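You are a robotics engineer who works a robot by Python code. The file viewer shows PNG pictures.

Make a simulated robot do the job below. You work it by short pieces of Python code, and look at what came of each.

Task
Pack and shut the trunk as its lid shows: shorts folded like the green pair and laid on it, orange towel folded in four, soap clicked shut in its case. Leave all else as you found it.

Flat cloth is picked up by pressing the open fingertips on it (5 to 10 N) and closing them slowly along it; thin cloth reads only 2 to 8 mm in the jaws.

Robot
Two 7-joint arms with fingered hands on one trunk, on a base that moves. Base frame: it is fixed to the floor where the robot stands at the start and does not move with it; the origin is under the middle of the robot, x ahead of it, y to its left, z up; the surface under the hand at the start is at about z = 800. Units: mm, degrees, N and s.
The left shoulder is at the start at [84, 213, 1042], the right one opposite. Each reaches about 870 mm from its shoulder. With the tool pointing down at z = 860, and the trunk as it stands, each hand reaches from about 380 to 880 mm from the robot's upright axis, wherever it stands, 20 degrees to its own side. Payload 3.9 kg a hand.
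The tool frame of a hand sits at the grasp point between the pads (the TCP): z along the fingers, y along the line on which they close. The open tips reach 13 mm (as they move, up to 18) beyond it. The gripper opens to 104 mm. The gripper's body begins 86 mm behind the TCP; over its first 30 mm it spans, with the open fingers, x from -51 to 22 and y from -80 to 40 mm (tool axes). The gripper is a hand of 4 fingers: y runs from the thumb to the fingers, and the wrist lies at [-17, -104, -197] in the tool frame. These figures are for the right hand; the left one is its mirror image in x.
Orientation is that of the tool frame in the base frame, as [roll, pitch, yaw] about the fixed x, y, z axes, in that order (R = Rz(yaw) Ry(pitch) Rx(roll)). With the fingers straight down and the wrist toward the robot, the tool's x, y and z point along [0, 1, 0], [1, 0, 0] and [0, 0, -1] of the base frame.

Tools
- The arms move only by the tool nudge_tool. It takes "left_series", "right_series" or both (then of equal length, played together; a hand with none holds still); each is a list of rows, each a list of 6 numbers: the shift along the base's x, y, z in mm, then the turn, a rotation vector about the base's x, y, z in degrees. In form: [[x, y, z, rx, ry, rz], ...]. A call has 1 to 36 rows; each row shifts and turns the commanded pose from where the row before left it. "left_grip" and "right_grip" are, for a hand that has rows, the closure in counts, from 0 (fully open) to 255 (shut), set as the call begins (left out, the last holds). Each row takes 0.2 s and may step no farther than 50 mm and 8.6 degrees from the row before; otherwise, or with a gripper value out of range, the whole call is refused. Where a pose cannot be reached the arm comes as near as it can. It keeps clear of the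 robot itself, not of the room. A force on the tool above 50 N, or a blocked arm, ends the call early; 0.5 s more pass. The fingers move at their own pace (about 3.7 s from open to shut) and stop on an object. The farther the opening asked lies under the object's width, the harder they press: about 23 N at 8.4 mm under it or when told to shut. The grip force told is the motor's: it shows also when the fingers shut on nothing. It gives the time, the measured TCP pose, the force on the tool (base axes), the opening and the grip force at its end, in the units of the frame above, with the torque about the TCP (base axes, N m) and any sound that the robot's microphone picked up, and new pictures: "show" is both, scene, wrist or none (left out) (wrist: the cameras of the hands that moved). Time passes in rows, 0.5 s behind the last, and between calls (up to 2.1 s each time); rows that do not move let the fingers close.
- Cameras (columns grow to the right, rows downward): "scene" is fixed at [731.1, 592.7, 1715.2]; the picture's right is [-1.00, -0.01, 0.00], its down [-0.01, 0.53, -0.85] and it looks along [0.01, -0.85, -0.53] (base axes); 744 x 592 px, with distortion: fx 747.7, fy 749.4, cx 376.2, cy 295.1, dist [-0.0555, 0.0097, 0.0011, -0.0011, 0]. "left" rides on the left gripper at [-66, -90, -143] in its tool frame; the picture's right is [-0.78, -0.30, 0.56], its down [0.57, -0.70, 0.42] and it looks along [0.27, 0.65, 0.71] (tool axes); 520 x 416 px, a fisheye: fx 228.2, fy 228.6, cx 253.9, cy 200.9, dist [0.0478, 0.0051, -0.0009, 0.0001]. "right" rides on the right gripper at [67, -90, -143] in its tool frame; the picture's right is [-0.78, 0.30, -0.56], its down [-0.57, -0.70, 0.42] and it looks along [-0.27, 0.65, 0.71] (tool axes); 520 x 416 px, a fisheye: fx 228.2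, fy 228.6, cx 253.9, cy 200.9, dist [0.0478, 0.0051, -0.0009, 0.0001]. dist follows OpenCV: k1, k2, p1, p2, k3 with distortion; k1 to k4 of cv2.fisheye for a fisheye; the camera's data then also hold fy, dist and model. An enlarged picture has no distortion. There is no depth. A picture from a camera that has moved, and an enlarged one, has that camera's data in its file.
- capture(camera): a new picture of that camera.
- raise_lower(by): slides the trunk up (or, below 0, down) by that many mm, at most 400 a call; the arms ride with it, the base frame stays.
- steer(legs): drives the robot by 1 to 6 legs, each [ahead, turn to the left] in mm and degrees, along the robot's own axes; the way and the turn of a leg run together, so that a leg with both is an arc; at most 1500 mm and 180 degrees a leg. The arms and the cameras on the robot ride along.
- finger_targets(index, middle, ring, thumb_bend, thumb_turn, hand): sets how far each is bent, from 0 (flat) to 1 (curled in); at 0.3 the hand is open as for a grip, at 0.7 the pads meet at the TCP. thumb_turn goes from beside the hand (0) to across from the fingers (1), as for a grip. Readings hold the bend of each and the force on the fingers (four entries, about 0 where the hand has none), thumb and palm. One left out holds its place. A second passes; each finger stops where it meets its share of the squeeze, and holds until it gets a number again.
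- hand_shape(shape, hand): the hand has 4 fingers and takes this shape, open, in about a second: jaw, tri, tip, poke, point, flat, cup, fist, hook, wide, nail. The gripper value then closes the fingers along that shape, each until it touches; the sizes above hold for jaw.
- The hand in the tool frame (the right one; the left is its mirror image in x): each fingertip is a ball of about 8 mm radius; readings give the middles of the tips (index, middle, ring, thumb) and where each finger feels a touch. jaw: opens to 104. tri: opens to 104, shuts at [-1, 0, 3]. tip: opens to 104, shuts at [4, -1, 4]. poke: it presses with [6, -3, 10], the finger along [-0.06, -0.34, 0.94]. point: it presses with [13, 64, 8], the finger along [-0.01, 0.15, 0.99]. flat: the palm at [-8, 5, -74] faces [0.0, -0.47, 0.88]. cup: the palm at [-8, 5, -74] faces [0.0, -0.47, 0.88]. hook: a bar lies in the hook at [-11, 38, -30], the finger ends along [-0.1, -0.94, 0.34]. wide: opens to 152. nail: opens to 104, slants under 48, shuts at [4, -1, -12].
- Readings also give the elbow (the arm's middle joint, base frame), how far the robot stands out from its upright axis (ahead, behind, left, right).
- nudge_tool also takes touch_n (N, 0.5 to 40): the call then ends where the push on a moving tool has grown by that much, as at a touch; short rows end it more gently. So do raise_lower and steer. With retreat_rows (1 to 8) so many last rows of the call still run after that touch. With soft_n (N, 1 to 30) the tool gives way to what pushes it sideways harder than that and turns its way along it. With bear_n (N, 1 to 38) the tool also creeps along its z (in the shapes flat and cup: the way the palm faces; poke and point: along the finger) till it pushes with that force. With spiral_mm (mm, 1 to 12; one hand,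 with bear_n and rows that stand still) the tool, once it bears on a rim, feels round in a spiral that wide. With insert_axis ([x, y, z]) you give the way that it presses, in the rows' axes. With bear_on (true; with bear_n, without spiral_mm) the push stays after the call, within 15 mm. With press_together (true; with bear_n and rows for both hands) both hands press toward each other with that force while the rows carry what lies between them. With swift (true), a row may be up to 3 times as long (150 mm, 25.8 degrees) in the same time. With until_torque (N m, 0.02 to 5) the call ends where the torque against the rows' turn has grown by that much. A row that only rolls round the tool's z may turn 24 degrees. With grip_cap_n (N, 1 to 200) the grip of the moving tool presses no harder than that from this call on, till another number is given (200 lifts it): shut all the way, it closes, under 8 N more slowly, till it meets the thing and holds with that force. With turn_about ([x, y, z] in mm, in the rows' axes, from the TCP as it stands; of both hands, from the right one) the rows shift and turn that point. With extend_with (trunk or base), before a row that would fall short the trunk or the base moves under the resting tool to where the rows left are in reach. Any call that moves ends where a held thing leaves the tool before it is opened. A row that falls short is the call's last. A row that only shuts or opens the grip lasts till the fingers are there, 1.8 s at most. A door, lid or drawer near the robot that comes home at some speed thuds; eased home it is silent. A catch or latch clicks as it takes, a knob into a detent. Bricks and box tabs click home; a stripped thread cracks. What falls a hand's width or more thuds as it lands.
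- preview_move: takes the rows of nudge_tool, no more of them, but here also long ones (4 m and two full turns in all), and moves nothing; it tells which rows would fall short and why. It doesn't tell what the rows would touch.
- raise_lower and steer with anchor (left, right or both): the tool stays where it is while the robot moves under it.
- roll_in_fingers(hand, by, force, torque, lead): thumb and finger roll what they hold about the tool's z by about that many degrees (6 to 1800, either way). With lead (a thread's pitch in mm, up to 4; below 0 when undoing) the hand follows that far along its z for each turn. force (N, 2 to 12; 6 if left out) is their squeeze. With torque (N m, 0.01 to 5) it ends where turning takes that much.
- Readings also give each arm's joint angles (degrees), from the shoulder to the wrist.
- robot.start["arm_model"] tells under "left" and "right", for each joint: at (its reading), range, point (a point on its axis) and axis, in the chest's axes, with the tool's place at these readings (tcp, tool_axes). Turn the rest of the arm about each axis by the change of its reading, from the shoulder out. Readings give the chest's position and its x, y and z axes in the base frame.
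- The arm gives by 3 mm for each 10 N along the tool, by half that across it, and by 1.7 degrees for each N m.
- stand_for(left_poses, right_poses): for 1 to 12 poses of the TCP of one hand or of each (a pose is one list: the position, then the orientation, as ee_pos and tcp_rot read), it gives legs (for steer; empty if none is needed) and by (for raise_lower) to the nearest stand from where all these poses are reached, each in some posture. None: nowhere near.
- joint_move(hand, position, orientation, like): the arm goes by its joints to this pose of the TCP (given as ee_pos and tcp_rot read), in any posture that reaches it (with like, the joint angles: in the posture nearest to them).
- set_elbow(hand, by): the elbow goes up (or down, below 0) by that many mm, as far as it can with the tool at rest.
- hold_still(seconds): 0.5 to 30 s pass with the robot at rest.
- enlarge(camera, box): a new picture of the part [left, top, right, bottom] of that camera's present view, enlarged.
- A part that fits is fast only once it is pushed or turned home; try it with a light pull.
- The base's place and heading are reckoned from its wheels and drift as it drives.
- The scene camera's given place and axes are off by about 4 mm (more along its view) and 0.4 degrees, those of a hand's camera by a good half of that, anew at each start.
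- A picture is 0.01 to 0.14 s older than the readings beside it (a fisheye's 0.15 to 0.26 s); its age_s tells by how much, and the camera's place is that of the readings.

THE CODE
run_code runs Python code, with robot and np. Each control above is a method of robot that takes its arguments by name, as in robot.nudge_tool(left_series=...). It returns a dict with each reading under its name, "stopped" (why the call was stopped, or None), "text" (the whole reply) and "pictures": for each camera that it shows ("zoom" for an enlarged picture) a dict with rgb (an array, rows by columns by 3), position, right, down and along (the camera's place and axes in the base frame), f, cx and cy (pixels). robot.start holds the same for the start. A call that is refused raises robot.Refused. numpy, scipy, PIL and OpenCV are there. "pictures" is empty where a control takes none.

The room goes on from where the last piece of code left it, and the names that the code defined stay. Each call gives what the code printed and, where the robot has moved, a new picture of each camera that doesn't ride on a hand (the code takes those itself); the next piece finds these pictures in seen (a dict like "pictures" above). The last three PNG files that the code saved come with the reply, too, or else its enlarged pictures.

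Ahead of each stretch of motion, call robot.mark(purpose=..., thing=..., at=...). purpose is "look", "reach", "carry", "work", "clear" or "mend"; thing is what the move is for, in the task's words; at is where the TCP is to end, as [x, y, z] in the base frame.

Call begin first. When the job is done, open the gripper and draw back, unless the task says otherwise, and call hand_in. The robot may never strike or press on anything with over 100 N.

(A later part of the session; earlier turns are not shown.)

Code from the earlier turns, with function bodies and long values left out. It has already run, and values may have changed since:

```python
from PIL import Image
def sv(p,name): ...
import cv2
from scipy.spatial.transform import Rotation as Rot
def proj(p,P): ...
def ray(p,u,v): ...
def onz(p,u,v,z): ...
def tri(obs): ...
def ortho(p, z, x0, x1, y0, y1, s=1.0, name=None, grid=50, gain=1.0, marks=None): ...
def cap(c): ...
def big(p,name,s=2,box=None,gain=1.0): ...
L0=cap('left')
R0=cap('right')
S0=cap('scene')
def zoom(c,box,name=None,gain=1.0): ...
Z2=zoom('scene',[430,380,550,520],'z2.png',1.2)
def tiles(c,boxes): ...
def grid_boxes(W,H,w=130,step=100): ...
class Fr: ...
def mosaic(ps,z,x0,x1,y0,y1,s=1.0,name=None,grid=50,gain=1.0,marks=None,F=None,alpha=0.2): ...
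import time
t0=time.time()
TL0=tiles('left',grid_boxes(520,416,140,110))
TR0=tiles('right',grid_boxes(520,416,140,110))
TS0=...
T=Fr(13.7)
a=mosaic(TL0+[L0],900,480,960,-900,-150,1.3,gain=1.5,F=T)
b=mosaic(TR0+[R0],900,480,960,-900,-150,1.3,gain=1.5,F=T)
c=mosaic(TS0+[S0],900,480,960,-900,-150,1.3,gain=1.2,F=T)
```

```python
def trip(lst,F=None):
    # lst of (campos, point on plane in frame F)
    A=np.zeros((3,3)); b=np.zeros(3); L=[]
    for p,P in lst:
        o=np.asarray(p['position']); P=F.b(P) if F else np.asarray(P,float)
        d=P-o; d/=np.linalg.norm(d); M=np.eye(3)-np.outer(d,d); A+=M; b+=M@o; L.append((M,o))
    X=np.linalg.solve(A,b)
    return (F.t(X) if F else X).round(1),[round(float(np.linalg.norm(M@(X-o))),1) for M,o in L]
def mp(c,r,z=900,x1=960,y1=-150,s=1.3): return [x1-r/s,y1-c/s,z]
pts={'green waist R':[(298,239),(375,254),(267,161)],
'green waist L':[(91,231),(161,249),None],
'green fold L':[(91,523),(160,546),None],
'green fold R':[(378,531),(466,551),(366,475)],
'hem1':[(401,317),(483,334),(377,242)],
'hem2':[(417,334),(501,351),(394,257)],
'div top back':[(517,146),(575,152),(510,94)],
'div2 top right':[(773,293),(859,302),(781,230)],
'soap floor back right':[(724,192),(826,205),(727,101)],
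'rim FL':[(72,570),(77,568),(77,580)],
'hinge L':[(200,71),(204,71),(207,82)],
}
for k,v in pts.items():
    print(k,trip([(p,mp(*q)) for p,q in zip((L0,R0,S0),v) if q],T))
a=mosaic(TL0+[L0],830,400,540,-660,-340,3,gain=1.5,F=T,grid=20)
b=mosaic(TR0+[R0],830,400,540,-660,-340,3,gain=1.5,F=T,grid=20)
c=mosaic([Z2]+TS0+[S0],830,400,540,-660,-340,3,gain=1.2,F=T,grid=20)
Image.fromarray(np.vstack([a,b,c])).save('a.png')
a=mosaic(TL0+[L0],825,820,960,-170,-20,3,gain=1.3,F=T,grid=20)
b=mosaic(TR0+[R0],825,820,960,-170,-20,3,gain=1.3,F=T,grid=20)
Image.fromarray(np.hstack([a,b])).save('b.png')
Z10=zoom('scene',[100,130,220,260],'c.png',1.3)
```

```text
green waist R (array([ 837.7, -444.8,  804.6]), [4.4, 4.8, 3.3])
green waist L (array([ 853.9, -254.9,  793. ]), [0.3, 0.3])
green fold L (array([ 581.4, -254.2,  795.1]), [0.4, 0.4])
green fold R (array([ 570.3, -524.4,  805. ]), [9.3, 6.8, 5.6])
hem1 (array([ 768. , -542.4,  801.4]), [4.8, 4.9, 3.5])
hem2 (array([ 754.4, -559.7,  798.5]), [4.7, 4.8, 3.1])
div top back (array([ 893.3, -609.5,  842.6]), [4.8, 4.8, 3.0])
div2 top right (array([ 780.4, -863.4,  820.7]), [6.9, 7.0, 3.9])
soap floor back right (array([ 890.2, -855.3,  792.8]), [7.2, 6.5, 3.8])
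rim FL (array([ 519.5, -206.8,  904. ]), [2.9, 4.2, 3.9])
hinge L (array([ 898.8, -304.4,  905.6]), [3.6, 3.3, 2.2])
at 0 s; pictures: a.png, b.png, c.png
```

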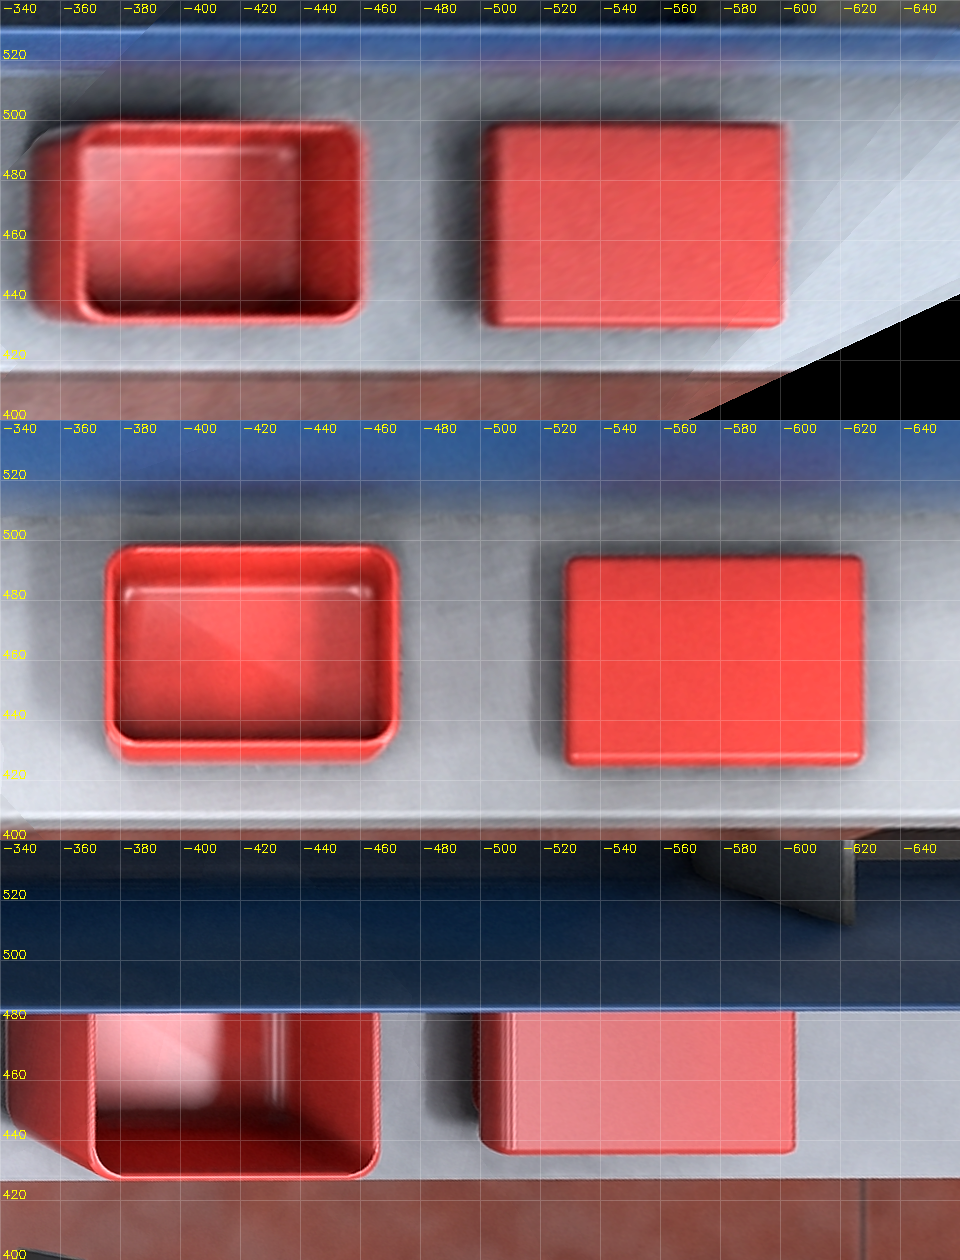

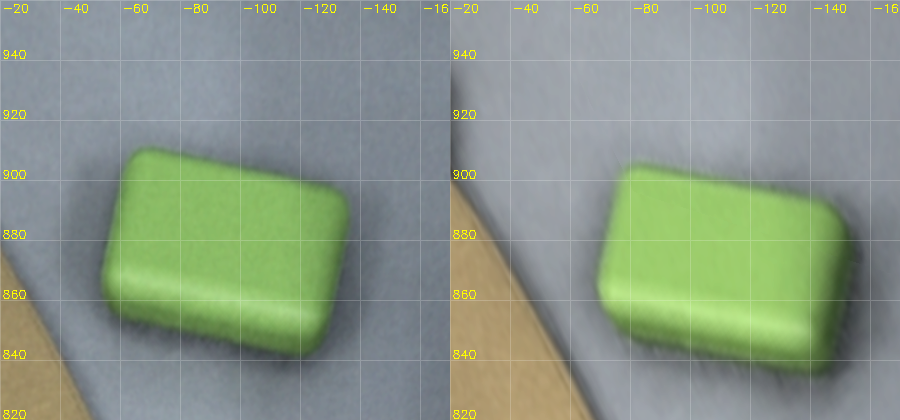

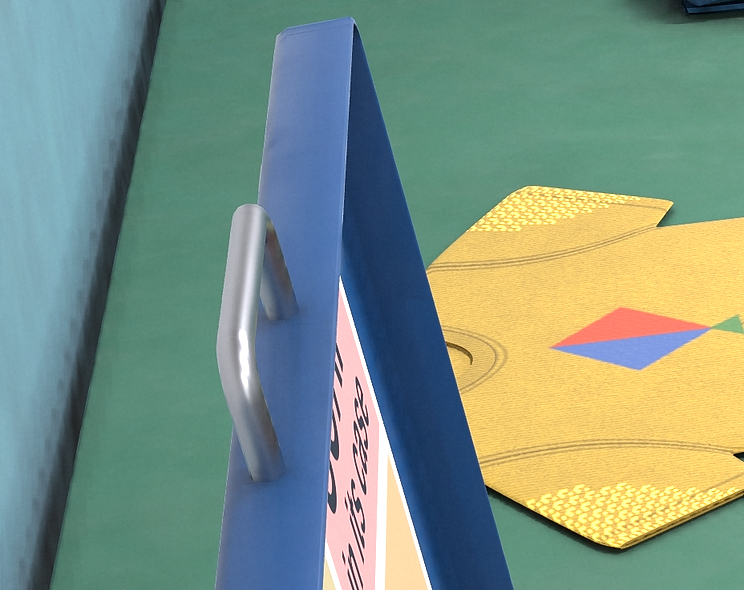

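```python
AM=robot.start['arm_model']
def fk(h,q):
    m=AM[h]; R=np.eye(3); t=np.zeros(3); pts=[]; axs=[]
    for i in range(7):
        p=R@np.array(m['point'][i])+t; a=R@np.array(m['axis'][i]); a/=np.linalg.norm(a); pts.append(p); axs.append(a)
        Ri=Rot.from_rotvec(a*np.radians(q[i]-m['at'][i])).as_matrix()
        R=Ri@R; t=Ri@(t-p)+p
    return R@np.array(m['tcp'])+t, R@np.array(m['tool_axes']).T, np.array(pts), np.array(axs)
for h in ('left','right'):
    P,Rm,pts,axs=fk(h,np.zeros(7)); print(h,P.round(),Rm.round(2),pts.round(),axs.round(2),sep='\n')
def RT(yaw,lean=0,side=0):
    # tool y (thumb->fingers) points along yaw; lean>0: wrist rises over/beyond the TCP (tips point back to the thumb side)
    R0=np.array([[0,1,0],[1,0,0],[0,0,-1.]]).T
    return Rot.from_euler('z',yaw,degrees=True).as_matrix()@Rot.from_euler('y',lean,degrees=True).as_matrix()@Rot.from_euler('x',side,degrees=True).as_matrix()@R0
def eul(R): return Rot.from_matrix(R).as_euler('xyz',degrees=True)
print(eul(RT(0)),RT(0,20)[:,2])
r=robot.preview_move(left_series=[[100,100,-400,0,0,-60],[400,0,0,0,0,0]],right_series=[[-150,300,-450,0,0,90],[0,300,0,0,0,0]])
print(r)
print(robot.stand_for(left_poses=[list(T.b([915,375,803]))+list(eul(RT(13.7-110))),list(T.b([945,30,810]))+list(eul(RT(13.7-70)))],right_poses=[list(T.b([485,485,803]))+list(eul(RT(13.7+90))),list(T.b([520,-105,810]))+list(eul(RT(13.7+90)))]))
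```

```text
left
[  35.  268. -850.]
[[ 0.   0.8 -0.6]
 [ 1.  -0.   0. ]
 [ 0.  -0.6 -0.8]]
[[  70.  154.    0.]
 [  70.  223.    0.]
 [  70.  223.  -87.]
 [ 100.  223. -289.]
 [  70.  223. -398.]
 [  70.  285. -630.]
 [  70.  285. -685.]]
[[ 0.   -0.96 -0.3 ]
 [ 1.   -0.    0.  ]
 [-0.   -0.    1.  ]
 [-0.   -1.   -0.  ]
 [-0.    0.    1.  ]
 [-0.   -1.    0.  ]
 [-0.   -0.    1.  ]]
right
[  35. -268. -850.]
[[-0.   0.8 -0.6]
 [ 1.   0.  -0. ]
 [-0.  -0.6 -0.8]]
[[  70. -154.    0.]
 [  70. -223.    0.]
 [  70. -223.  -87.]
 [ 100. -223. -289.]
 [  70. -223. -398.]
 [  70. -285. -630.]
 [  70. -285. -685.]]
[[ 0.   -0.96  0.3 ]
 [-1.   -0.   -0.  ]
 [ 0.   -0.   -1.  ]
 [ 0.   -1.    0.  ]
 [ 0.   -0.   -1.  ]
 [-0.   -1.    0.  ]
 [ 0.   -0.   -1.  ]]
[180.   0.  90.] [-0.34202014  0.         -0.93969262]
{'stopped': None, 'text': 'left hand would fall short: row 2 (row 2: the arm is stretched; short by 272.0 mm and 0.0 degrees; no clear posture reaches the last pose from here; it does with the base 450.0 mm ahead and 0.0 to the left; with extend_with the robot looks for a place from which the rows are in reach)\nright hand would fall short: row 1, 2 (row 1: joint 1, 4 at its end (1 is at the shoulder); short by 118.0 mm and 19.0 degrees; another posture of the arm reaches the last pose; with extend_with the robot looks for a place from which the rows are in reach)\nleft fingertips at the last pose, as now bent (base frame): [[1055.0, 162.0, 860.0], [1075.0, 172.0, 859.0], [1096.0, 184.0, 864.0], [1006.0, 271.0, 862.0]]\nright fingertips at the last pose, as now bent (base frame): [[321.0, 302.0, 870.0], [344.0, 303.0, 870.0], [368.0, 302.0, 874.0], [333.0, 183.0, 873.0]]', 'left hand would fall short': 'row 2 (row 2: the arm is stretched; short by 272.0 mm and 0.0 degrees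; no clear posture reaches the last pose from here; it does with the base 450.0 mm ahead and 0.0 to the left; with extend_with the robot looks for a place from which the rows are in reach)', 'right hand would fall short': 'row 1, 2 (row 1: joint 1, 4 at its end (1 is at the shoulder); short by 118.0 mm and 19.0 degrees; another posture of the arm reaches the last pose; with extend_with the robot looks for a place from which the rows are in reach)', 'left fingertips at the last pose, as now bent (base frame)': [[1055.0, 162.0, 860.0], [1075.0, 172.0, 859.0], [1096.0, 184.0, 864.0], [1006.0, 271.0, 862.0]], 'right fingertips at the last pose, as now bent (base frame)': [[321.0, 302.0, 870.0], [344.0, 303.0, 870.0], [368.0, 302.0, 874.0], [333.0, 183.0, 873.0]], 'pictures': {}}
{'stopped': None, 'text': 'legs: [[0.0, 38.7], [480.2, 0.0], [0.0, -23.7]]\nby: 200.0', 'legs': [[0.0, 38.7], [480.2, 0.0], [0.0, -23.7]], 'by': 200.0, 'pictures': {}}
at 0 s; pictures: scene
```

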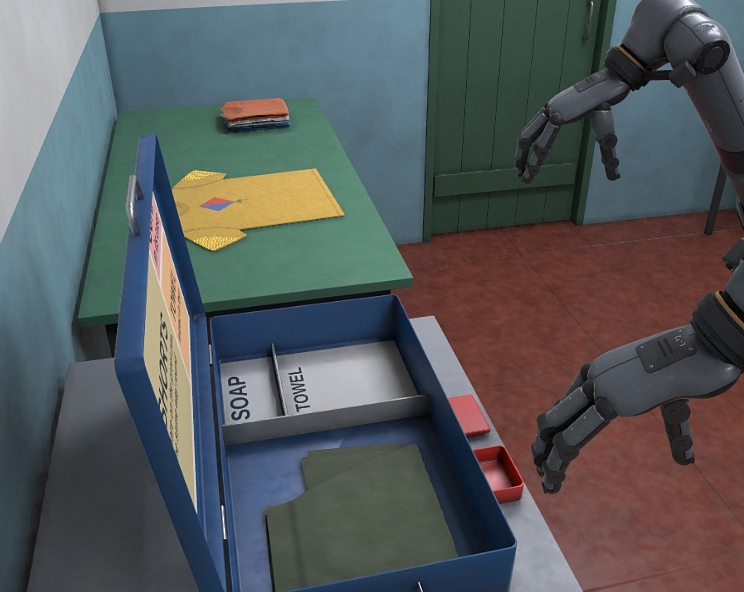

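```python
ZP={h:fk(h,np.zeros(7)) for h in ('left','right')}
LIM={h:np.radians(np.array(AM[h]['range'])) for h in ('left','right')}
def bfk(h,Q):
    P0,R0,pts0,ax0=ZP[h]; N=len(Q)
    R=np.tile(np.eye(3),(N,1,1)); t=np.zeros((N,3)); pts=[];axs=[]
    for i in range(7):
        pts.append(R@pts0[i]+t); axs.append(R@ax0[i])
        a=ax0[i]; K=np.array([[0,-a[2],a[1]],[a[2],0,-a[0]],[-a[1],a[0],0]])
        Ri=np.eye(3)+np.sin(Q[:,i])[:,None,None]*K+(1-np.cos(Q[:,i]))[:,None,None]*(K@K)
        ti=pts0[i]-Ri@pts0[i]
        t=np.einsum('nij,nj->ni',R,ti)+t; R=R@Ri
    return R@P0+t,R@R0,np.stack(pts,1),np.stack(axs,1)
def bik(h,P,Rm,Q,it=25,qref=None,margin=4,kn=0.08):
    Q=Q.copy(); lo=LIM[h][:,0]+np.radians(margin); hi=LIM[h][:,1]-np.radians(margin); lo=lo.copy(); lo[3]=np.radians(22)
    for k in range(it):
        p,R,pts,axs=bfk(h,Q)
        e=np.concatenate([(P-p)/300,Rot.from_matrix(Rm@R.transpose(0,2,1)).as_rotvec()],1)
        n=np.linalg.norm(e,axis=1,keepdims=True); e=e*np.minimum(1,0.5/(n+1e-9))
        J=np.concatenate([np.cross(axs,p[:,None]-pts)/300,axs],2).transpose(0,2,1)
        for rep in range(2):
            Ji=J.transpose(0,2,1)@np.linalg.inv(J@J.transpose(0,2,1)+2e-3*np.eye(6))
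            dq=np.einsum('nij,nj->ni',Ji,e)
            if qref is not None and k<it-5:
                g=kn*(qref-Q); dq+=g-np.einsum('nij,nj->ni',Ji@J,g)
            blk=((Q<=lo+1e-6)&(dq<0))|((Q>=hi-1e-6)&(dq>0))
            if rep==0: J=J*(~blk)[:,None,:]
        Q=np.clip(Q+dq,lo,hi)
    p,R,pts,axs=bfk(h,Q)
    err=np.linalg.norm(P-p,axis=1)+300*Rot.from_matrix(Rm@R.transpose(0,2,1)).magnitude()
    return Q,err,p,R,pts
def spheres(h,p,R,pts):
    sx=1 if h=='right' else -1
    S=[];r=[]
    for a,b,rad,n in ((2,3,55,3),(3,5,48,6),(5,6,45,2)):
        for s in np.linspace(0,1,n): S.append(pts[:,a]*(1-s)+pts[:,b]*s); r.append(rad)
    for q,rad in (([-15,-45,-120],45),([-12,0,-80],45),([-12,10,-30],35),([67,-90,-143],28)):
        S.append(p+R@np.array([q[0]*sx,q[1],q[2]])); r.append(rad)
    return np.stack(S,1),np.array(r)
def bodyclear(S,r):
    d=np.abs(S[:,2:]-np.array([30,0,-250]))-np.array([110,130,350]); d=np.linalg.norm(np.maximum(d,0),axis=2)
    return (d-r[2:]).min(1)
def toChest(B,P,R):
    # B: N x4 (u,v,heading,chest z) table frame
    Rb=Rot.from_euler('z',-B[:,2:3],degrees=True).as_matrix()
    return np.einsum('nij,nj->ni',Rb,np.asarray(P)-np.c_[B[:,0],B[:,1],B[:,3]]),Rb@R
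QREF=np.radians([50,40,-20,80,0,-20,0])
def evalpath(B,paths,verbose=False):
    N=len(B); Q={h:np.tile(QREF,(N,1)) for h in paths}; E=np.zeros(N); C=np.full(N,999.); CB=np.full(N,999.)
    n=len(list(paths.values())[0])
    for k in range(n):
        SS={}
        for h in paths:
            P,R=toChest(B,*paths[h][k]); Q[h],err,p,Rm,pts=bik(h,P,R,Q[h],it=40 if k==0 else 14,qref=QREF)
            E=np.maximum(E,err); SS[h]=spheres(h,p,Rm,pts); cb=bodyclear(*SS[h]); CB=np.minimum(CB,cb)
            if verbose: print(k,h,np.degrees(Q[h][0]).round(),'err',err[0].round(),'body',cb[0].round(),'elbow',(pts[0,3]+[0,0,B[0,3]]).round())
        if len(SS)==2:
            (a,ra),(b,rb)=SS['left'],SS['right']
            c=(np.linalg.norm(a[:,:,None]-b[:,None],axis=3)-ra[:,None]-rb[None]).min((1,2)); C=np.minimum(C,c)
            if verbose: print('   arms',c[0].round())
    return E,C,CB
def arc(A,Bp,y0,y1,l1,n=7,hs=0.95):
    A=np.array(A,float);Bp=np.array(Bp,float); out=[]
    for s in np.linspace(0,1,n):
        P=A+(Bp-A)*(1-np.cos(np.pi*s))/2; P[2]+=hs*np.linalg.norm(Bp-A)/2*np.sin(np.pi*s)
        out.append((P,RT(y0+(y1-y0)*s,l1*s)))
    return out
W0,W1,H0,H1=[915,345,803],[940,45,812],[490,470,803],[525,-105,812]
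import itertools
B=np.array(list(itertools.product([150,190,230],range(-200,701,100),range(-75,76,15),[1000,1100,1200])),float)
t0=time.time()
for far in ('left','right'):
    near='right' if far=='left' else 'left'
    for fy in ((-110,-70),(-90,-90),(-70,-110),(70,110),(90,90),(110,70)):
        for ny in ((90,90),(-90,-90)):
            E,C,CB=evalpath(B,{far:arc(W0,W1,*fy,0,5),near:arc(H0,H1,*ny,0,5)})
            sc=np.minimum(np.minimum(C,CB),40)-2*E; i=np.argmax(sc)
            print(far,fy,ny,B[i],E[i].round(),C[i].round(),CB[i].round())
print(time.time()-t0)
```

```text
left (-110, -70) (90, 90) [ 230.  500.  -45. 1000.] 4.0 68.0 39.0
left (-110, -70) (-90, -90) [ 230.  400.  -60. 1000.] 1.0 -45.0 -32.0
left (-90, -90) (90, 90) [ 230.  300.  -30. 1100.] 0.0 9.0 6.0
left (-90, -90) (-90, -90) [ 230.  400.  -60. 1000.] 1.0 -51.0 -32.0
left (-70, -110) (90, 90) [ 230.  400.  -60. 1100.] 0.0 0.0 -1.0
left (-70, -110) (-90, -90) [ 230.  400.  -60. 1000.] 1.0 -59.0 -32.0
left (70, 110) (90, 90) [ 230.  300.  -60. 1000.] 5.0 -25.0 -8.0
left (70, 110) (-90, -90) [ 190.  400.  -75. 1000.] 64.0 -4.0 -27.0
left (90, 90) (90, 90) [ 230.  300.  -60. 1000.] 0.0 -34.0 -8.0
left (90, 90) (-90, -90) [ 230.  400.  -60. 1000.] 56.0 -42.0 -32.0
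left (110, 70) (90, 90) [ 230.  300.  -45. 1100.] 10.0 -28.0 -20.0
left (110, 70) (-90, -90) [ 230.  400.  -60. 1000.] 18.0 -27.0 -32.0
right (-110, -70) (90, 90) [ 190. -100.   75. 1000.] 98.0 -31.0 -22.0
right (-110, -70) (-90, -90) [ 230.  100.   60. 1000.] 0.0 -60.0 -33.0
right (-90, -90) (90, 90) [ 190. -100.   75. 1000.] 67.0 -36.0 -22.0
right (-90, -90) (-90, -90) [ 230.  200.   30. 1000.] 0.0 -13.0 49.0
right (-70, -110) (90, 90) [ 190. -100.   75. 1000.] 69.0 -46.0 -22.0
right (-70, -110) (-90, -90) [ 230.    0.   60. 1200.] 13.0 27.0 13.0
right (70, 110) (90, 90) [ 190. -200.   75. 1000.] 0.0 -87.0 -18.0
right (70, 110) (-90, -90) [ 230. -100.   45. 1100.] 0.0 65.0 53.0
right (90, 90) (90, 90) [ 190. -200.   75. 1000.] 11.0 -73.0 -18.0
right (90, 90) (-90, -90) [ 230. -100.   45. 1000.] 6.0 30.0 53.0
right (110, 70) (90, 90) [ 190. -200.   75. 1000.] 50.0 -63.0 -18.0
right (110, 70) (-90, -90) [ 230.    0.   45. 1100.] 0.0 13.0 15.0
32.041279315948486
at 0 s; pictures: none, as the robot has not moved
```

```python
a=mosaic(TL0+[L0],790,430,1010,-170,540,1.4,'a.png',gain=1.4,F=T)
b=mosaic(TR0+[R0],790,430,1010,-170,540,1.4,'b.png',gain=1.4,F=T)
Zb=zoom('left',[380,300,520,416],'c.png',1.6)
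```

```text
at 0 s; pictures: a.png, b.png, c.png
```

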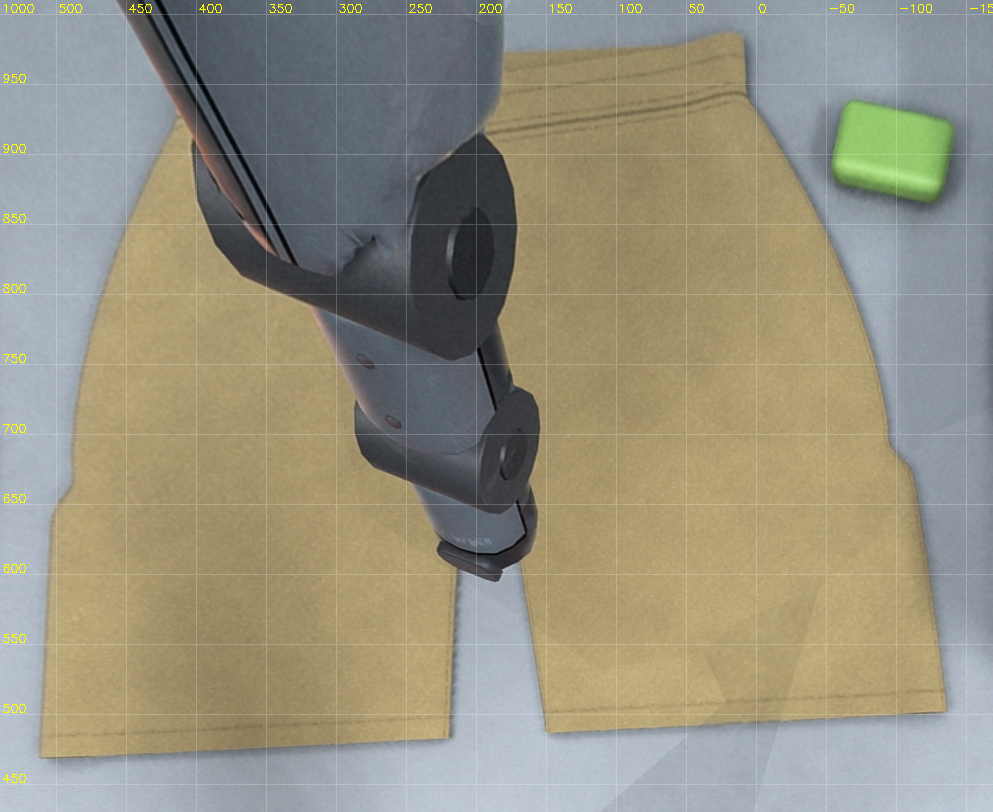

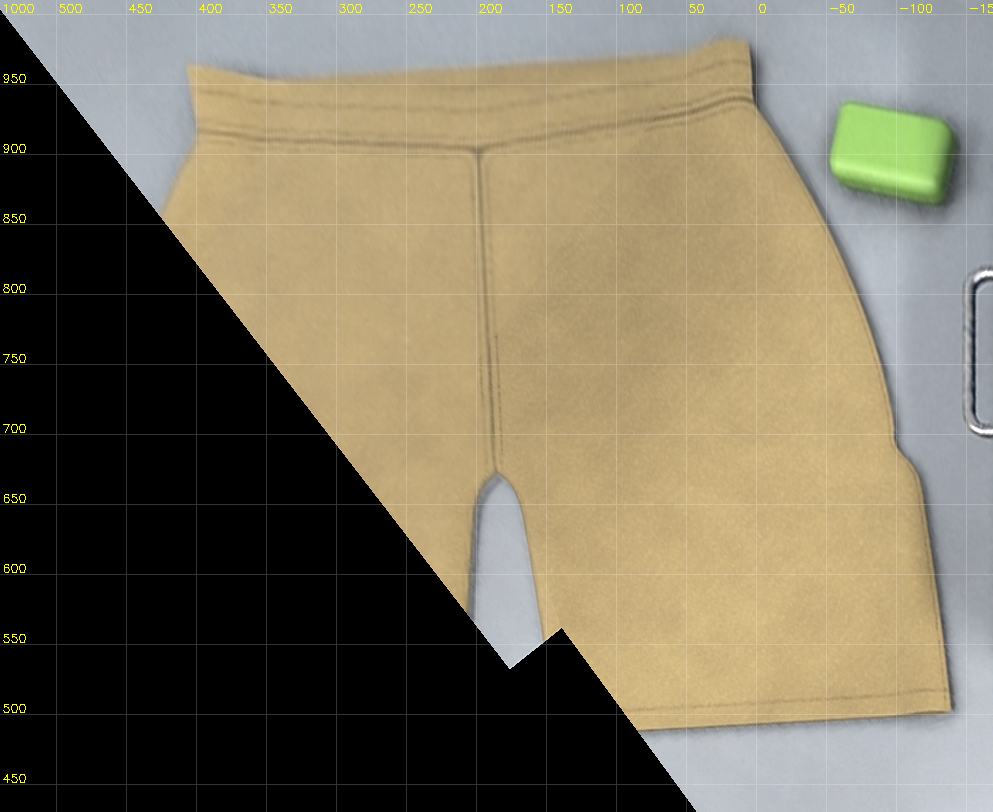

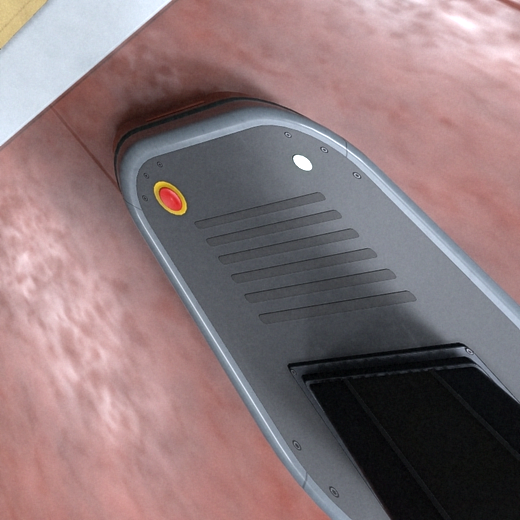

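```python
ZA=tiles('left',[[460,360,520,416],[420,340,500,416],[460,300,520,360]])
ZB=tiles('right',[[0,360,60,416],[20,340,100,416],[0,300,60,360],[0,300,140,416]])
a=mosaic([Zb]+ZA+TL0,250,-400,400,-400,400,0.7,gain=1.6)
b=mosaic(ZB+TR0,250,-400,400,-400,400,0.7,gain=1.6)
Image.fromarray(np.hstack([a,b])).save('a.png')
Image.fromarray(np.hstack([np.clip(ZA[0]['rgb']*2.5,0,255).astype(np.uint8),np.clip(ZB[0]['rgb']*2.5,0,255).astype(np.uint8)])).save('b.png')
```

```text
at 0 s; pictures: a.png, b.png
```

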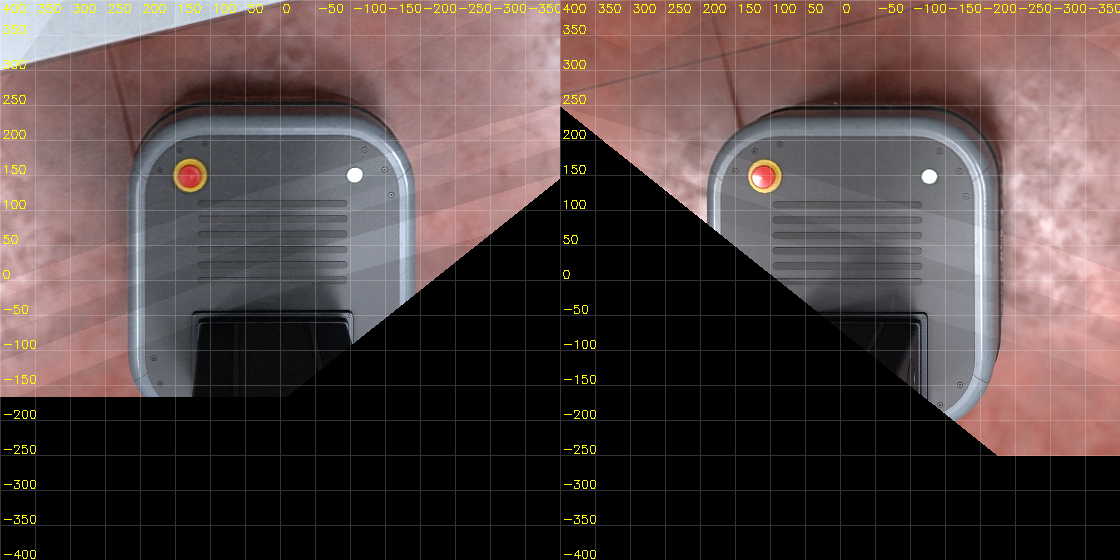

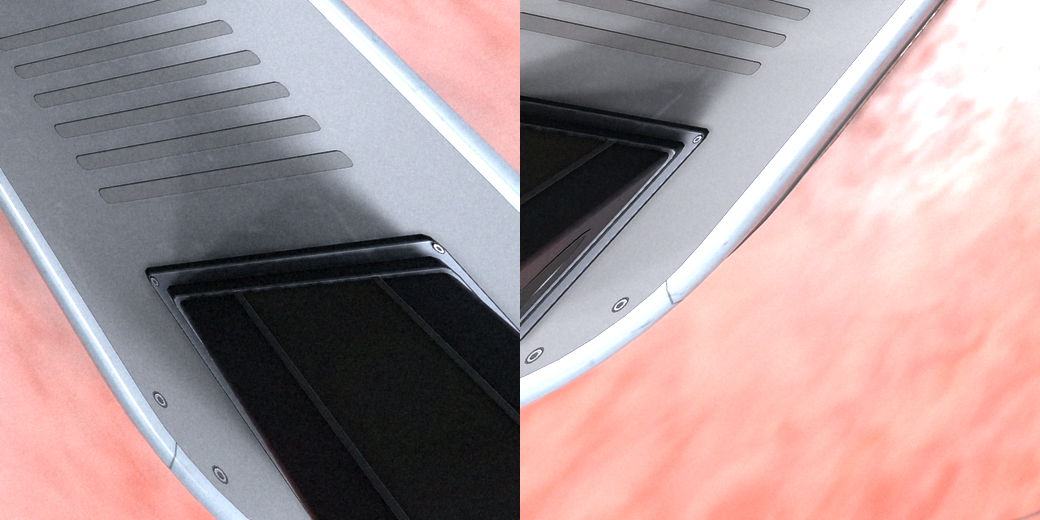

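```python
def bodyclear(S,r):
    d=np.abs(S[:,2:]-np.array([-20,0,-30]))-np.array([170,130,190]); d=np.linalg.norm(np.maximum(d,0),axis=2)
    return (d-r[2:]).min(1)
W0,W1,H0,H1=[930,372,803],[947,42,812],[497,472,803],[526,-105,812]
B=np.array(list(itertools.product([210,240,270],range(-200,51,50),range(20,61,10),[1050,1100,1150,1200])),float)
for fy in ((73,113),(83,103),(93,93)):
    for ny in ((-87,-87),(-67,-107),(-107,-67)):
      for ll in (0,20):
        pr=arc(W0,W1,*fy,-ll,7); pl=arc(H0,H1,*ny,ll*0.5,7)
        E,C,CB=evalpath(B,{'right':pr,'left':pl})
        sc=np.minimum(np.minimum(C,CB),80)-2*E; ii=np.argsort(-sc)[:2]
        print(fy,ny,ll,[(B[i].tolist(),E[i].round(),C[i].round(),CB[i].round()) for i in ii],(sc>30).sum())
```

```text
(73, 113) (-87, -87) 0 [([240.0, -100.0, 50.0, 1050.0], np.float64(0.0), np.float64(26.0), np.float64(22.0)), ([240.0, -100.0, 50.0, 1100.0], np.float64(0.0), np.float64(32.0), np.float64(22.0))] 0
(73, 113) (-87, -87) 20 [([270.0, -150.0, 50.0, 1050.0], np.float64(6.0), np.float64(62.0), np.float64(22.0)), ([240.0, -100.0, 50.0, 1050.0], np.float64(0.0), np.float64(19.0), np.float64(3.0))] 0
(73, 113) (-67, -107) 0 [([270.0, -150.0, 60.0, 1050.0], np.float64(0.0), np.float64(45.0), np.float64(35.0)), ([240.0, -50.0, 50.0, 1200.0], np.float64(0.0), np.float64(43.0), np.float64(33.0))] 3
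(73, 113) (-67, -107) 20 [([270.0, -150.0, 60.0, 1050.0], np.float64(0.0), np.float64(33.0), np.float64(31.0)), ([240.0, -50.0, 50.0, 1200.0], np.float64(0.0), np.float64(21.0), np.float64(18.0))] 1
(73, 113) (-107, -67) 0 [([210.0, -50.0, 50.0, 1150.0], np.float64(0.0), np.float64(14.0), np.float64(7.0)), ([210.0, 0.0, 50.0, 1200.0], np.float64(0.0), np.float64(3.0), np.float64(13.0))] 0
(73, 113) (-107, -67) 20 [([210.0, -50.0, 50.0, 1150.0], np.float64(0.0), np.float64(-4.0), np.float64(7.0)), ([240.0, 0.0, 50.0, 1200.0], np.float64(0.0), np.float64(-7.0), np.float64(8.0))] 0
(83, 103) (-87, -87) 0 [([240.0, -100.0, 50.0, 1050.0], np.float64(3.0), np.float64(30.0), np.float64(22.0)), ([270.0, -100.0, 50.0, 1050.0], np.float64(0.0), np.float64(39.0), np.float64(3.0))] 0
(83, 103) (-87, -87) 20 [([240.0, -100.0, 50.0, 1050.0], np.float64(3.0), np.float64(19.0), np.float64(3.0)), ([240.0, -50.0, 50.0, 1150.0], np.float64(0.0), np.float64(5.0), np.float64(-4.0))] 0
(83, 103) (-67, -107) 0 [([270.0, -150.0, 60.0, 1050.0], np.float64(0.0), np.float64(47.0), np.float64(35.0)), ([240.0, -50.0, 50.0, 1200.0], np.float64(3.0), np.float64(45.0), np.float64(33.0))] 1
(83, 103) (-67, -107) 20 [([270.0, -150.0, 60.0, 1050.0], np.float64(0.0), np.float64(34.0), np.float64(31.0)), ([270.0, -150.0, 60.0, 1100.0], np.float64(7.0), np.float64(40.0), np.float64(31.0))] 1
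(83, 103) (-107, -67) 0 [([210.0, 0.0, 50.0, 1200.0], np.float64(0.0), np.float64(1.0), np.float64(13.0)), ([210.0, -50.0, 50.0, 1100.0], np.float64(1.0), np.float64(-3.0), np.float64(7.0))] 0
(83, 103) (-107, -67) 20 [([240.0, 0.0, 50.0, 1200.0], np.float64(0.0), np.float64(-10.0), np.float64(8.0)), ([210.0, -50.0, 50.0, 1100.0], np.float64(1.0), np.float64(-10.0), np.float64(7.0))] 0
(93, 93) (-87, -87) 0 [([270.0, -100.0, 50.0, 1050.0], np.float64(0.0), np.float64(41.0), np.float64(3.0)), ([240.0, 50.0, 40.0, 1200.0], np.float64(0.0), np.float64(-0.0), np.float64(2.0))] 0
(93, 93) (-87, -87) 20 [([240.0, -50.0, 60.0, 1200.0], np.float64(0.0), np.float64(-5.0), np.float64(3.0)), ([240.0, -50.0, 50.0, 1150.0], np.float64(3.0), np.float64(8.0), np.float64(-4.0))] 0
(93, 93) (-67, -107) 0 [([270.0, -150.0, 60.0, 1050.0], np.float64(0.0), np.float64(48.0), np.float64(35.0)), ([270.0, -100.0, 60.0, 1200.0], np.float64(0.0), np.float64(61.0), np.float64(25.0))] 1
(93, 93) (-67, -107) 20 [([270.0, -150.0, 60.0, 1050.0], np.float64(0.0), np.float64(35.0), np.float64(31.0)), ([270.0, -150.0, 60.0, 1100.0], np.float64(7.0), np.float64(43.0), np.float64(31.0))] 1
(93, 93) (-107, -67) 0 [([240.0, 0.0, 50.0, 1150.0], np.float64(0.0), np.float64(-10.0), np.float64(-10.0)), ([240.0, 0.0, 50.0, 1200.0], np.float64(0.0), np.float64(16.0), np.float64(-10.0))] 0
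(93, 93) (-107, -67) 20 [([240.0, 0.0, 50.0, 1200.0], np.float64(0.0), np.float64(-11.0), np.float64(8.0)), ([270.0, 0.0, 50.0, 1200.0], np.float64(0.0), np.float64(3.0), np.float64(-15.0))] 0
at 0 s; pictures: none, as the robot has not moved
```

```python
ST=dict(robot.start)
def pose(h,r=None):
    r=r or ST
    return np.array(r[h+'_ee_pos'],float),Rot.from_euler('xyz',r[h+'_tcp_rot'],degrees=True).as_matrix()
def rows_from(P0,R0,path):
    rows=[]
    for P,R in path:
        rows.append(list(np.asarray(P)-P0)+list(np.degrees(Rot.from_matrix(R@R0.T).as_rotvec()))); P0=np.asarray(P,float);R0=R
    return [[float(v) for v in r] for r in rows]
def emu(B,paths,short=True):
    # preview of table-frame paths as if the robot stood at B=(u,v,heading,chest z)
    x,y,hd=ST['robot x, y, heading']; cz=ST['chest position'][2]; Rb=Rot.from_euler('z',hd,degrees=True).as_matrix()
    kw={}
    for h,pa in paths.items():
        pp=[]
        for it in pa:
            Bk=B if len(it)==2 else it[2]
            p,r=toChest(np.array([Bk],float),it[0],it[1]); pp.append((Rb@p[0]+[x,y,cz],Rb@r[0]))
        kw[h+'_series']=rows_from(*pose(h),pp)
    r=robot.preview_move(**kw)
    return '\n'.join(l[:260] for l in r['text'].split('\n') if 'fingertips' not in l)
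def up(pr,d): return (pr[0]+[0,0,d],pr[1])
pr=arc(W0,W1,78,108,0,9); pl=arc(H0,H1,-77,-97,0,9)
for Bq in ([255,-70,47,1100],[270,-100,50,1060],[270,-130,58,1070],[250,-50,50,1170],[280,-60,40,1100]):
    print(Bq,emu(Bq,{'left':[up(pl[0],200)]+pl,'right':[up(pr[0],200)]+pr}),sep='\n')
```

```text
[255, -70, 47, 1100]
every row is in reach
[270, -100, 50, 1060]
every row is in reach
[270, -130, 58, 1070]
every row is in reach
[250, -50, 50, 1170]
every row is in reach
[280, -60, 40, 1100]
every row is in reach
at 0 s; pictures: scene
```

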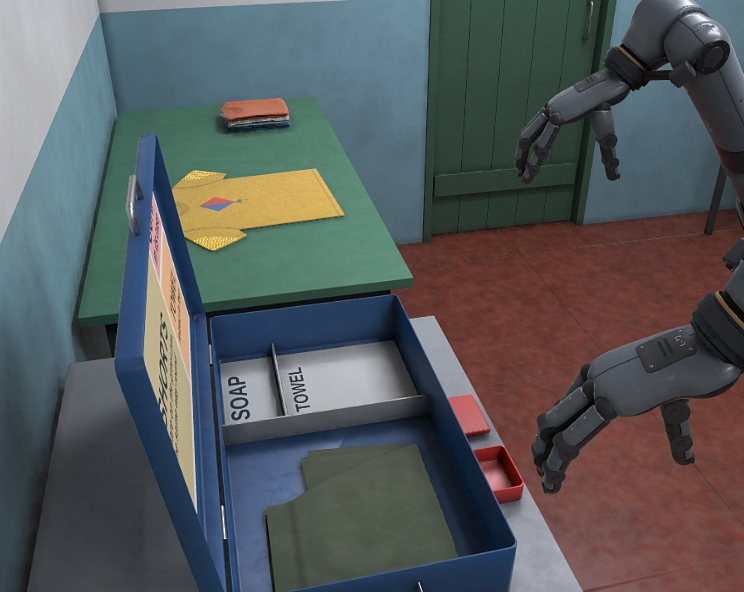

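```python
from scipy.spatial.transform import Slerp, RotationSpline
from scipy.interpolate import PchipInterpolator
def upd(r,show=True,hands=('left','right')):
    for k,v in r.items():
        if k not in('pictures',): ST[k]=v
    if show:
        print('t',r.get('time'),'stopped:',r.get('stopped'),'| base',r.get('robot x, y, heading'),'chest z',ST['chest position'][2])
        for h in hands:
            P,R=pose(h); Rt=T.R.T@R
            print(' ',h,'T',T.t(P).round(1),'yaw',round(np.degrees(np.arctan2(Rt[1,1],Rt[0,1])),1),'z',Rt[:,2].round(2),'F',ST[h+'_contact_force'],'open',ST[h+'_opening'],'grip',ST[h+'_gripper_force'],'q',np.round(ST[h+'_joint angles']),'elb',T.t(ST[h+'_elbow']).round())
        known=set(robot.start.keys())
        for k,v in r.items():
            if k not in known: print('  +',k,':',v)
    return r
def TB(P,R): return T.b(P),T.R@R
def plan(paths,step=35,ang=6.5,ease=True,nmin=2):
    # paths: hand -> list of (P,R) waypoints in base frame (same count per hand); returns rows per hand
    W={h:[pose(h)]+[(np.asarray(p,float),r) for p,r in pa] for h,pa in paths.items()}
    m=len(list(W.values())[0])
    seg=np.array([max(max(np.linalg.norm(w[i+1][0]-w[i][0])/step,np.degrees(Rot.from_matrix(w[i+1][1]@w[i][1].T).magnitude())/ang) for w in W.values()) for i in range(m-1)])+1e-3
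    tk=np.r_[0,np.cumsum(seg)]; n=max(nmin,int(np.ceil(tk[-1]))+(2 if ease else 0))
    while True:
        w=np.ones(n)
        if ease and n>=4: w[0]=w[-1]=0.35; w[1]=w[-2]=0.75
        s=np.minimum(np.cumsum(w)/w.sum()*tk[-1],tk[-1]); out={}
        for h,wp in W.items():
            Ps=PchipInterpolator(tk,np.array([p for p,r in wp]))(s); Rs=Slerp(tk,Rot.from_matrix(np.array([r for p,r in wp])))(s).as_matrix()
            out[h]=rows_from(*wp[0],list(zip(Ps,Rs)))
        a=np.vstack(list(out.values()))
        if np.linalg.norm(a[:,:3],axis=1).max()<49.5 and np.linalg.norm(a[:,3:],axis=1).max()<8.5: return out
        n+=1
def go(left=None,right=None,lg=None,rg=None,step=35,ang=6.5,ease=True,nmin=2,check=True,dry=False,tail=0,**kw):
    # waypoints in the table frame
    paths={h:[TB(*w) for w in (pa if isinstance(pa,list) else [pa])] for h,pa in (('left',left),('right',right)) if pa is not None}
    rows=plan(paths,step,ang,ease,nmin)
    for h in rows: rows[h]+= [[0.]*6]*tail
    n=len(list(rows.values())[0]); k=int(np.ceil(n/36)); cuts=np.linspace(0,n,k+1).round().astype(int)
    if check or dry:
        g=int(np.ceil(n/36)); pv={}
        for h in rows:
            a=np.array(rows[h]); pv[h+'_series']=[list(a[i:i+g,:3].sum(0))+list(np.degrees(np.prod([Rot.from_rotvec(np.radians(x)) for x in a[i:i+g,3:][::-1]]).as_rotvec())) if g>1 else list(a[i]) for i in range(0,n,g)]
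            pv[h+'_series']=[[float(v) for v in x] for x in pv[h+'_series']]
        t=robot.preview_move(**pv)['text']
        if dry or 'every row is in reach' not in t:
            print('PREVIEW',n,'rows:','\n'.join(l for l in t.split('\n') if 'fingertips' not in l))
            if not dry: raise RuntimeError('short')
            return
    for i in range(k):
        a={h+'_series':rows[h][cuts[i]:cuts[i+1]] for h in rows}
        if lg is not None and 'left' in rows: a['left_grip']=int(lg)
        if rg is not None and 'right' in rows: a['right_grip']=int(rg)
        r=robot.nudge_tool(**a,**kw); upd(r,show=(i==k-1 or r['stopped'] is not None),hands=list(rows))
        if r['stopped']: break
    return r
def tp(h):
    P,R=pose(h); return T.t(P),T.R.T@R
def mark(p,thing,at): robot.mark(purpose=p,thing=thing,at=[float(v) for v in T.b(at)])
mark('reach','shorts',H0)
upd(robot.raise_lower(by=90))
Pl=T.t([555,189,1040])
go(left=[((tp('left')[0]+Pl)/2,RT(-13.7-62)),(Pl,RT(-13.7-124))],lg=115)
print(ST['left_fingertips'],ST['stands out'])
L1=cap('left'); big(L1,'a.png',2,gain=1.5)
```

```text
t 1.6 stopped: None | base [0.1, -0.3, 0.0] chest z 1098.3
  left T [ 548.8  -11.7 1352.5] yaw -13.7 z [-0.    0.01 -1.  ] F [0.1, 0.1, 0.1] open 103.7 grip 0.1 q [135.  63. -80.  84. 104. -97.  51.] elb [ 312.  277. 1342.]
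  right T [ 385.2 -462.3 1412.9] yaw -13.5 z [-0.   -0.01 -1.  ] F [0.2, -0.1, 0.1] open 103.7 grip 0.0 q [ 154.   80. -102.   70.  111. -102.   20.] elb [  55. -429. 1340.]
t 6.3 stopped: None | base [0.1, -0.3, 0.0] chest z 1097.9
  left T [ 583.1   52.5 1039.8] yaw -137.8 z [-0.   -0.01 -1.  ] F [0.2, -0.1, 0.2] open 57.6 grip 0.0 q [  90.   65.  -66.   79.  138. -100.  -80.] elb [ 391.  317. 1186.]
  + left joints allow a turn about the tool's z of : [90.0, -270.0]
[[-10.2, 36.2, 3.6], [11.1, 36.0, 4.0], [33.6, 36.7, -0.4], [-0.5, -37.4, 2.9]] [680.0, 240.0, 470.0, 480.0]
at 6 s; pictures: scene, a.png
```

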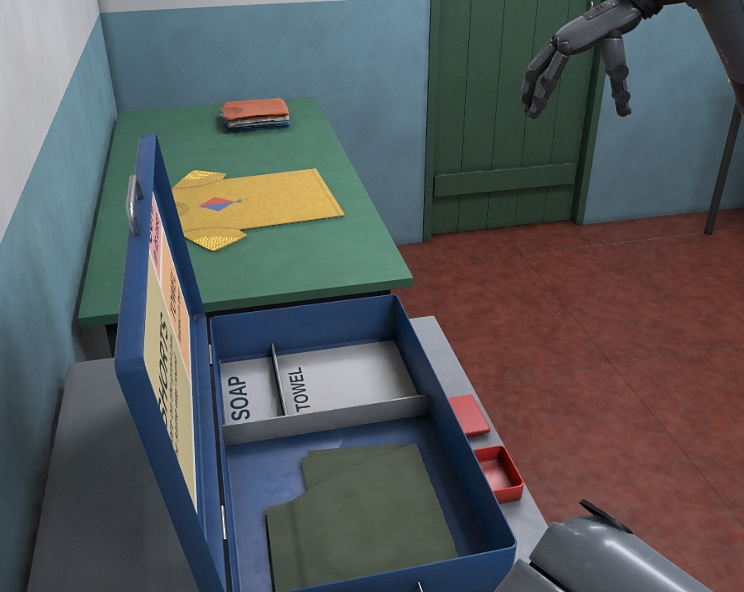

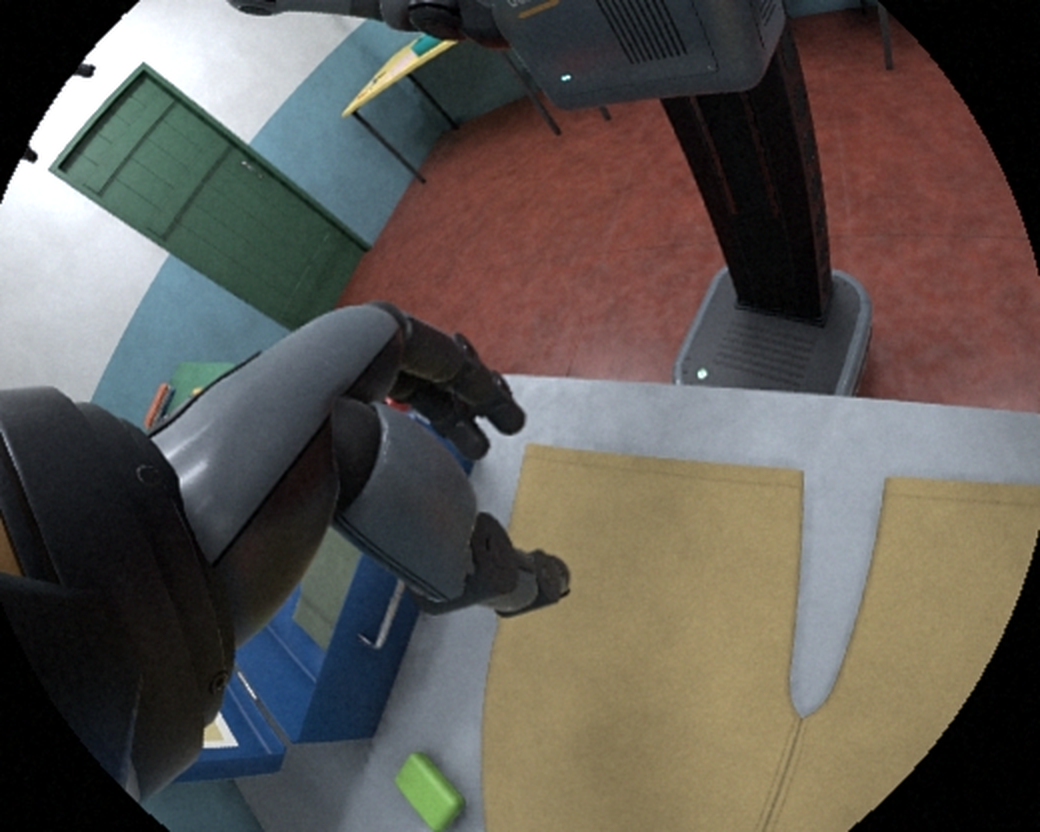

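```python
for px in ((283,54),(375,42)):
    d=ray(L1,*px); o=L1['position']
    print([ (o+d*(x-o[0])/d[0]).round() for x in (100,140,180)])
TL1=tiles('left',[[x,y,x+140,y+140] for x in (180,280,380) for y in (170,276)])
mosaic(TL1+[L1],790,380,1010,-200,400,1.4,'a.png',gain=1.4,F=T);
```

```text
[array([ 100., -110.,  930.]), array([140., -73., 953.]), array([180., -37., 975.])]
[array([100., 137., 926.]), array([140., 152., 949.]), array([180., 166., 972.])]
at 6 s; pictures: a.png
```

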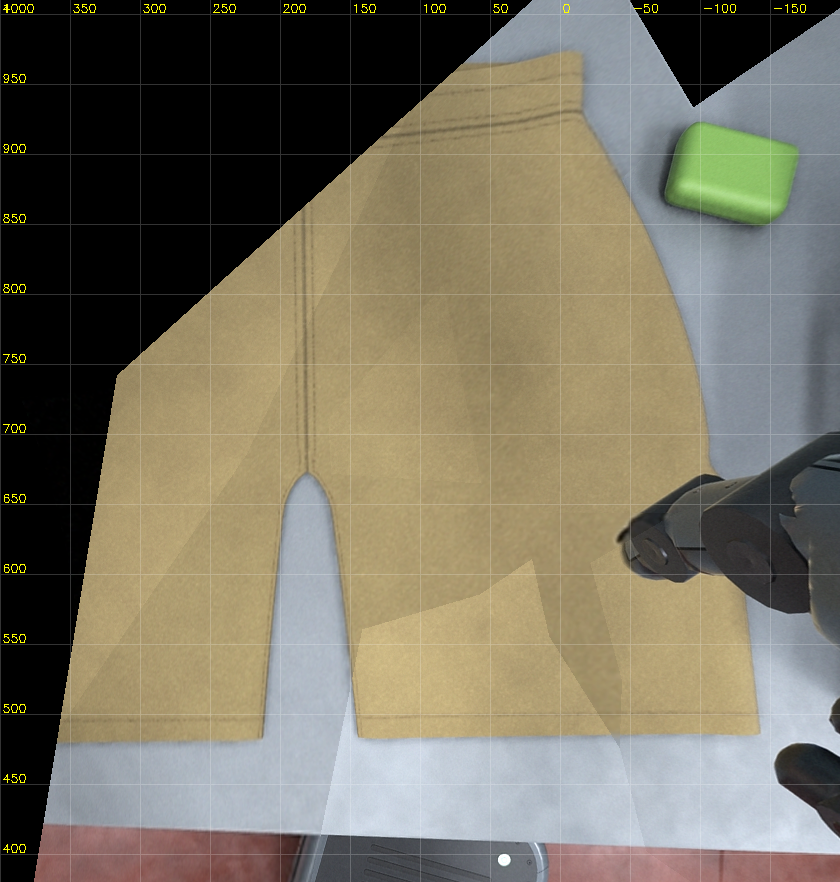

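```python
mark('reach','shorts',H0)
upd(robot.steer(legs=[[265,0],[0,61]]))
L2=cap('left'); R2=cap('right')
big(L2,'a.png',2,gain=1.3); big(R2,'b.png',2,gain=1.3)
```

```text
t 11.0 stopped: None | base [261.5, -1.7, 61.5] chest z 1097.9
  left T [ 487.3  474.9 1040.5] yaw -76.0 z [ 0. -0. -1.] F [0.0, 0.0, 0.0] open 57.6 grip 0.1 q [  90.   65.  -66.   80.  138. -100.  -80.] elb [ 163.  433. 1185.]
  right T [ 846.7   56.8 1413.3] yaw 48.2 z [ 0.   -0.01 -1.  ] F [0.2, 0.1, -0.3] open 103.7 grip 0.1 q [ 153.   80. -102.   70.  111. -102.   20.] elb [ 660. -218. 1340.]
at 11 s; pictures: scene, a.png, b.png
```

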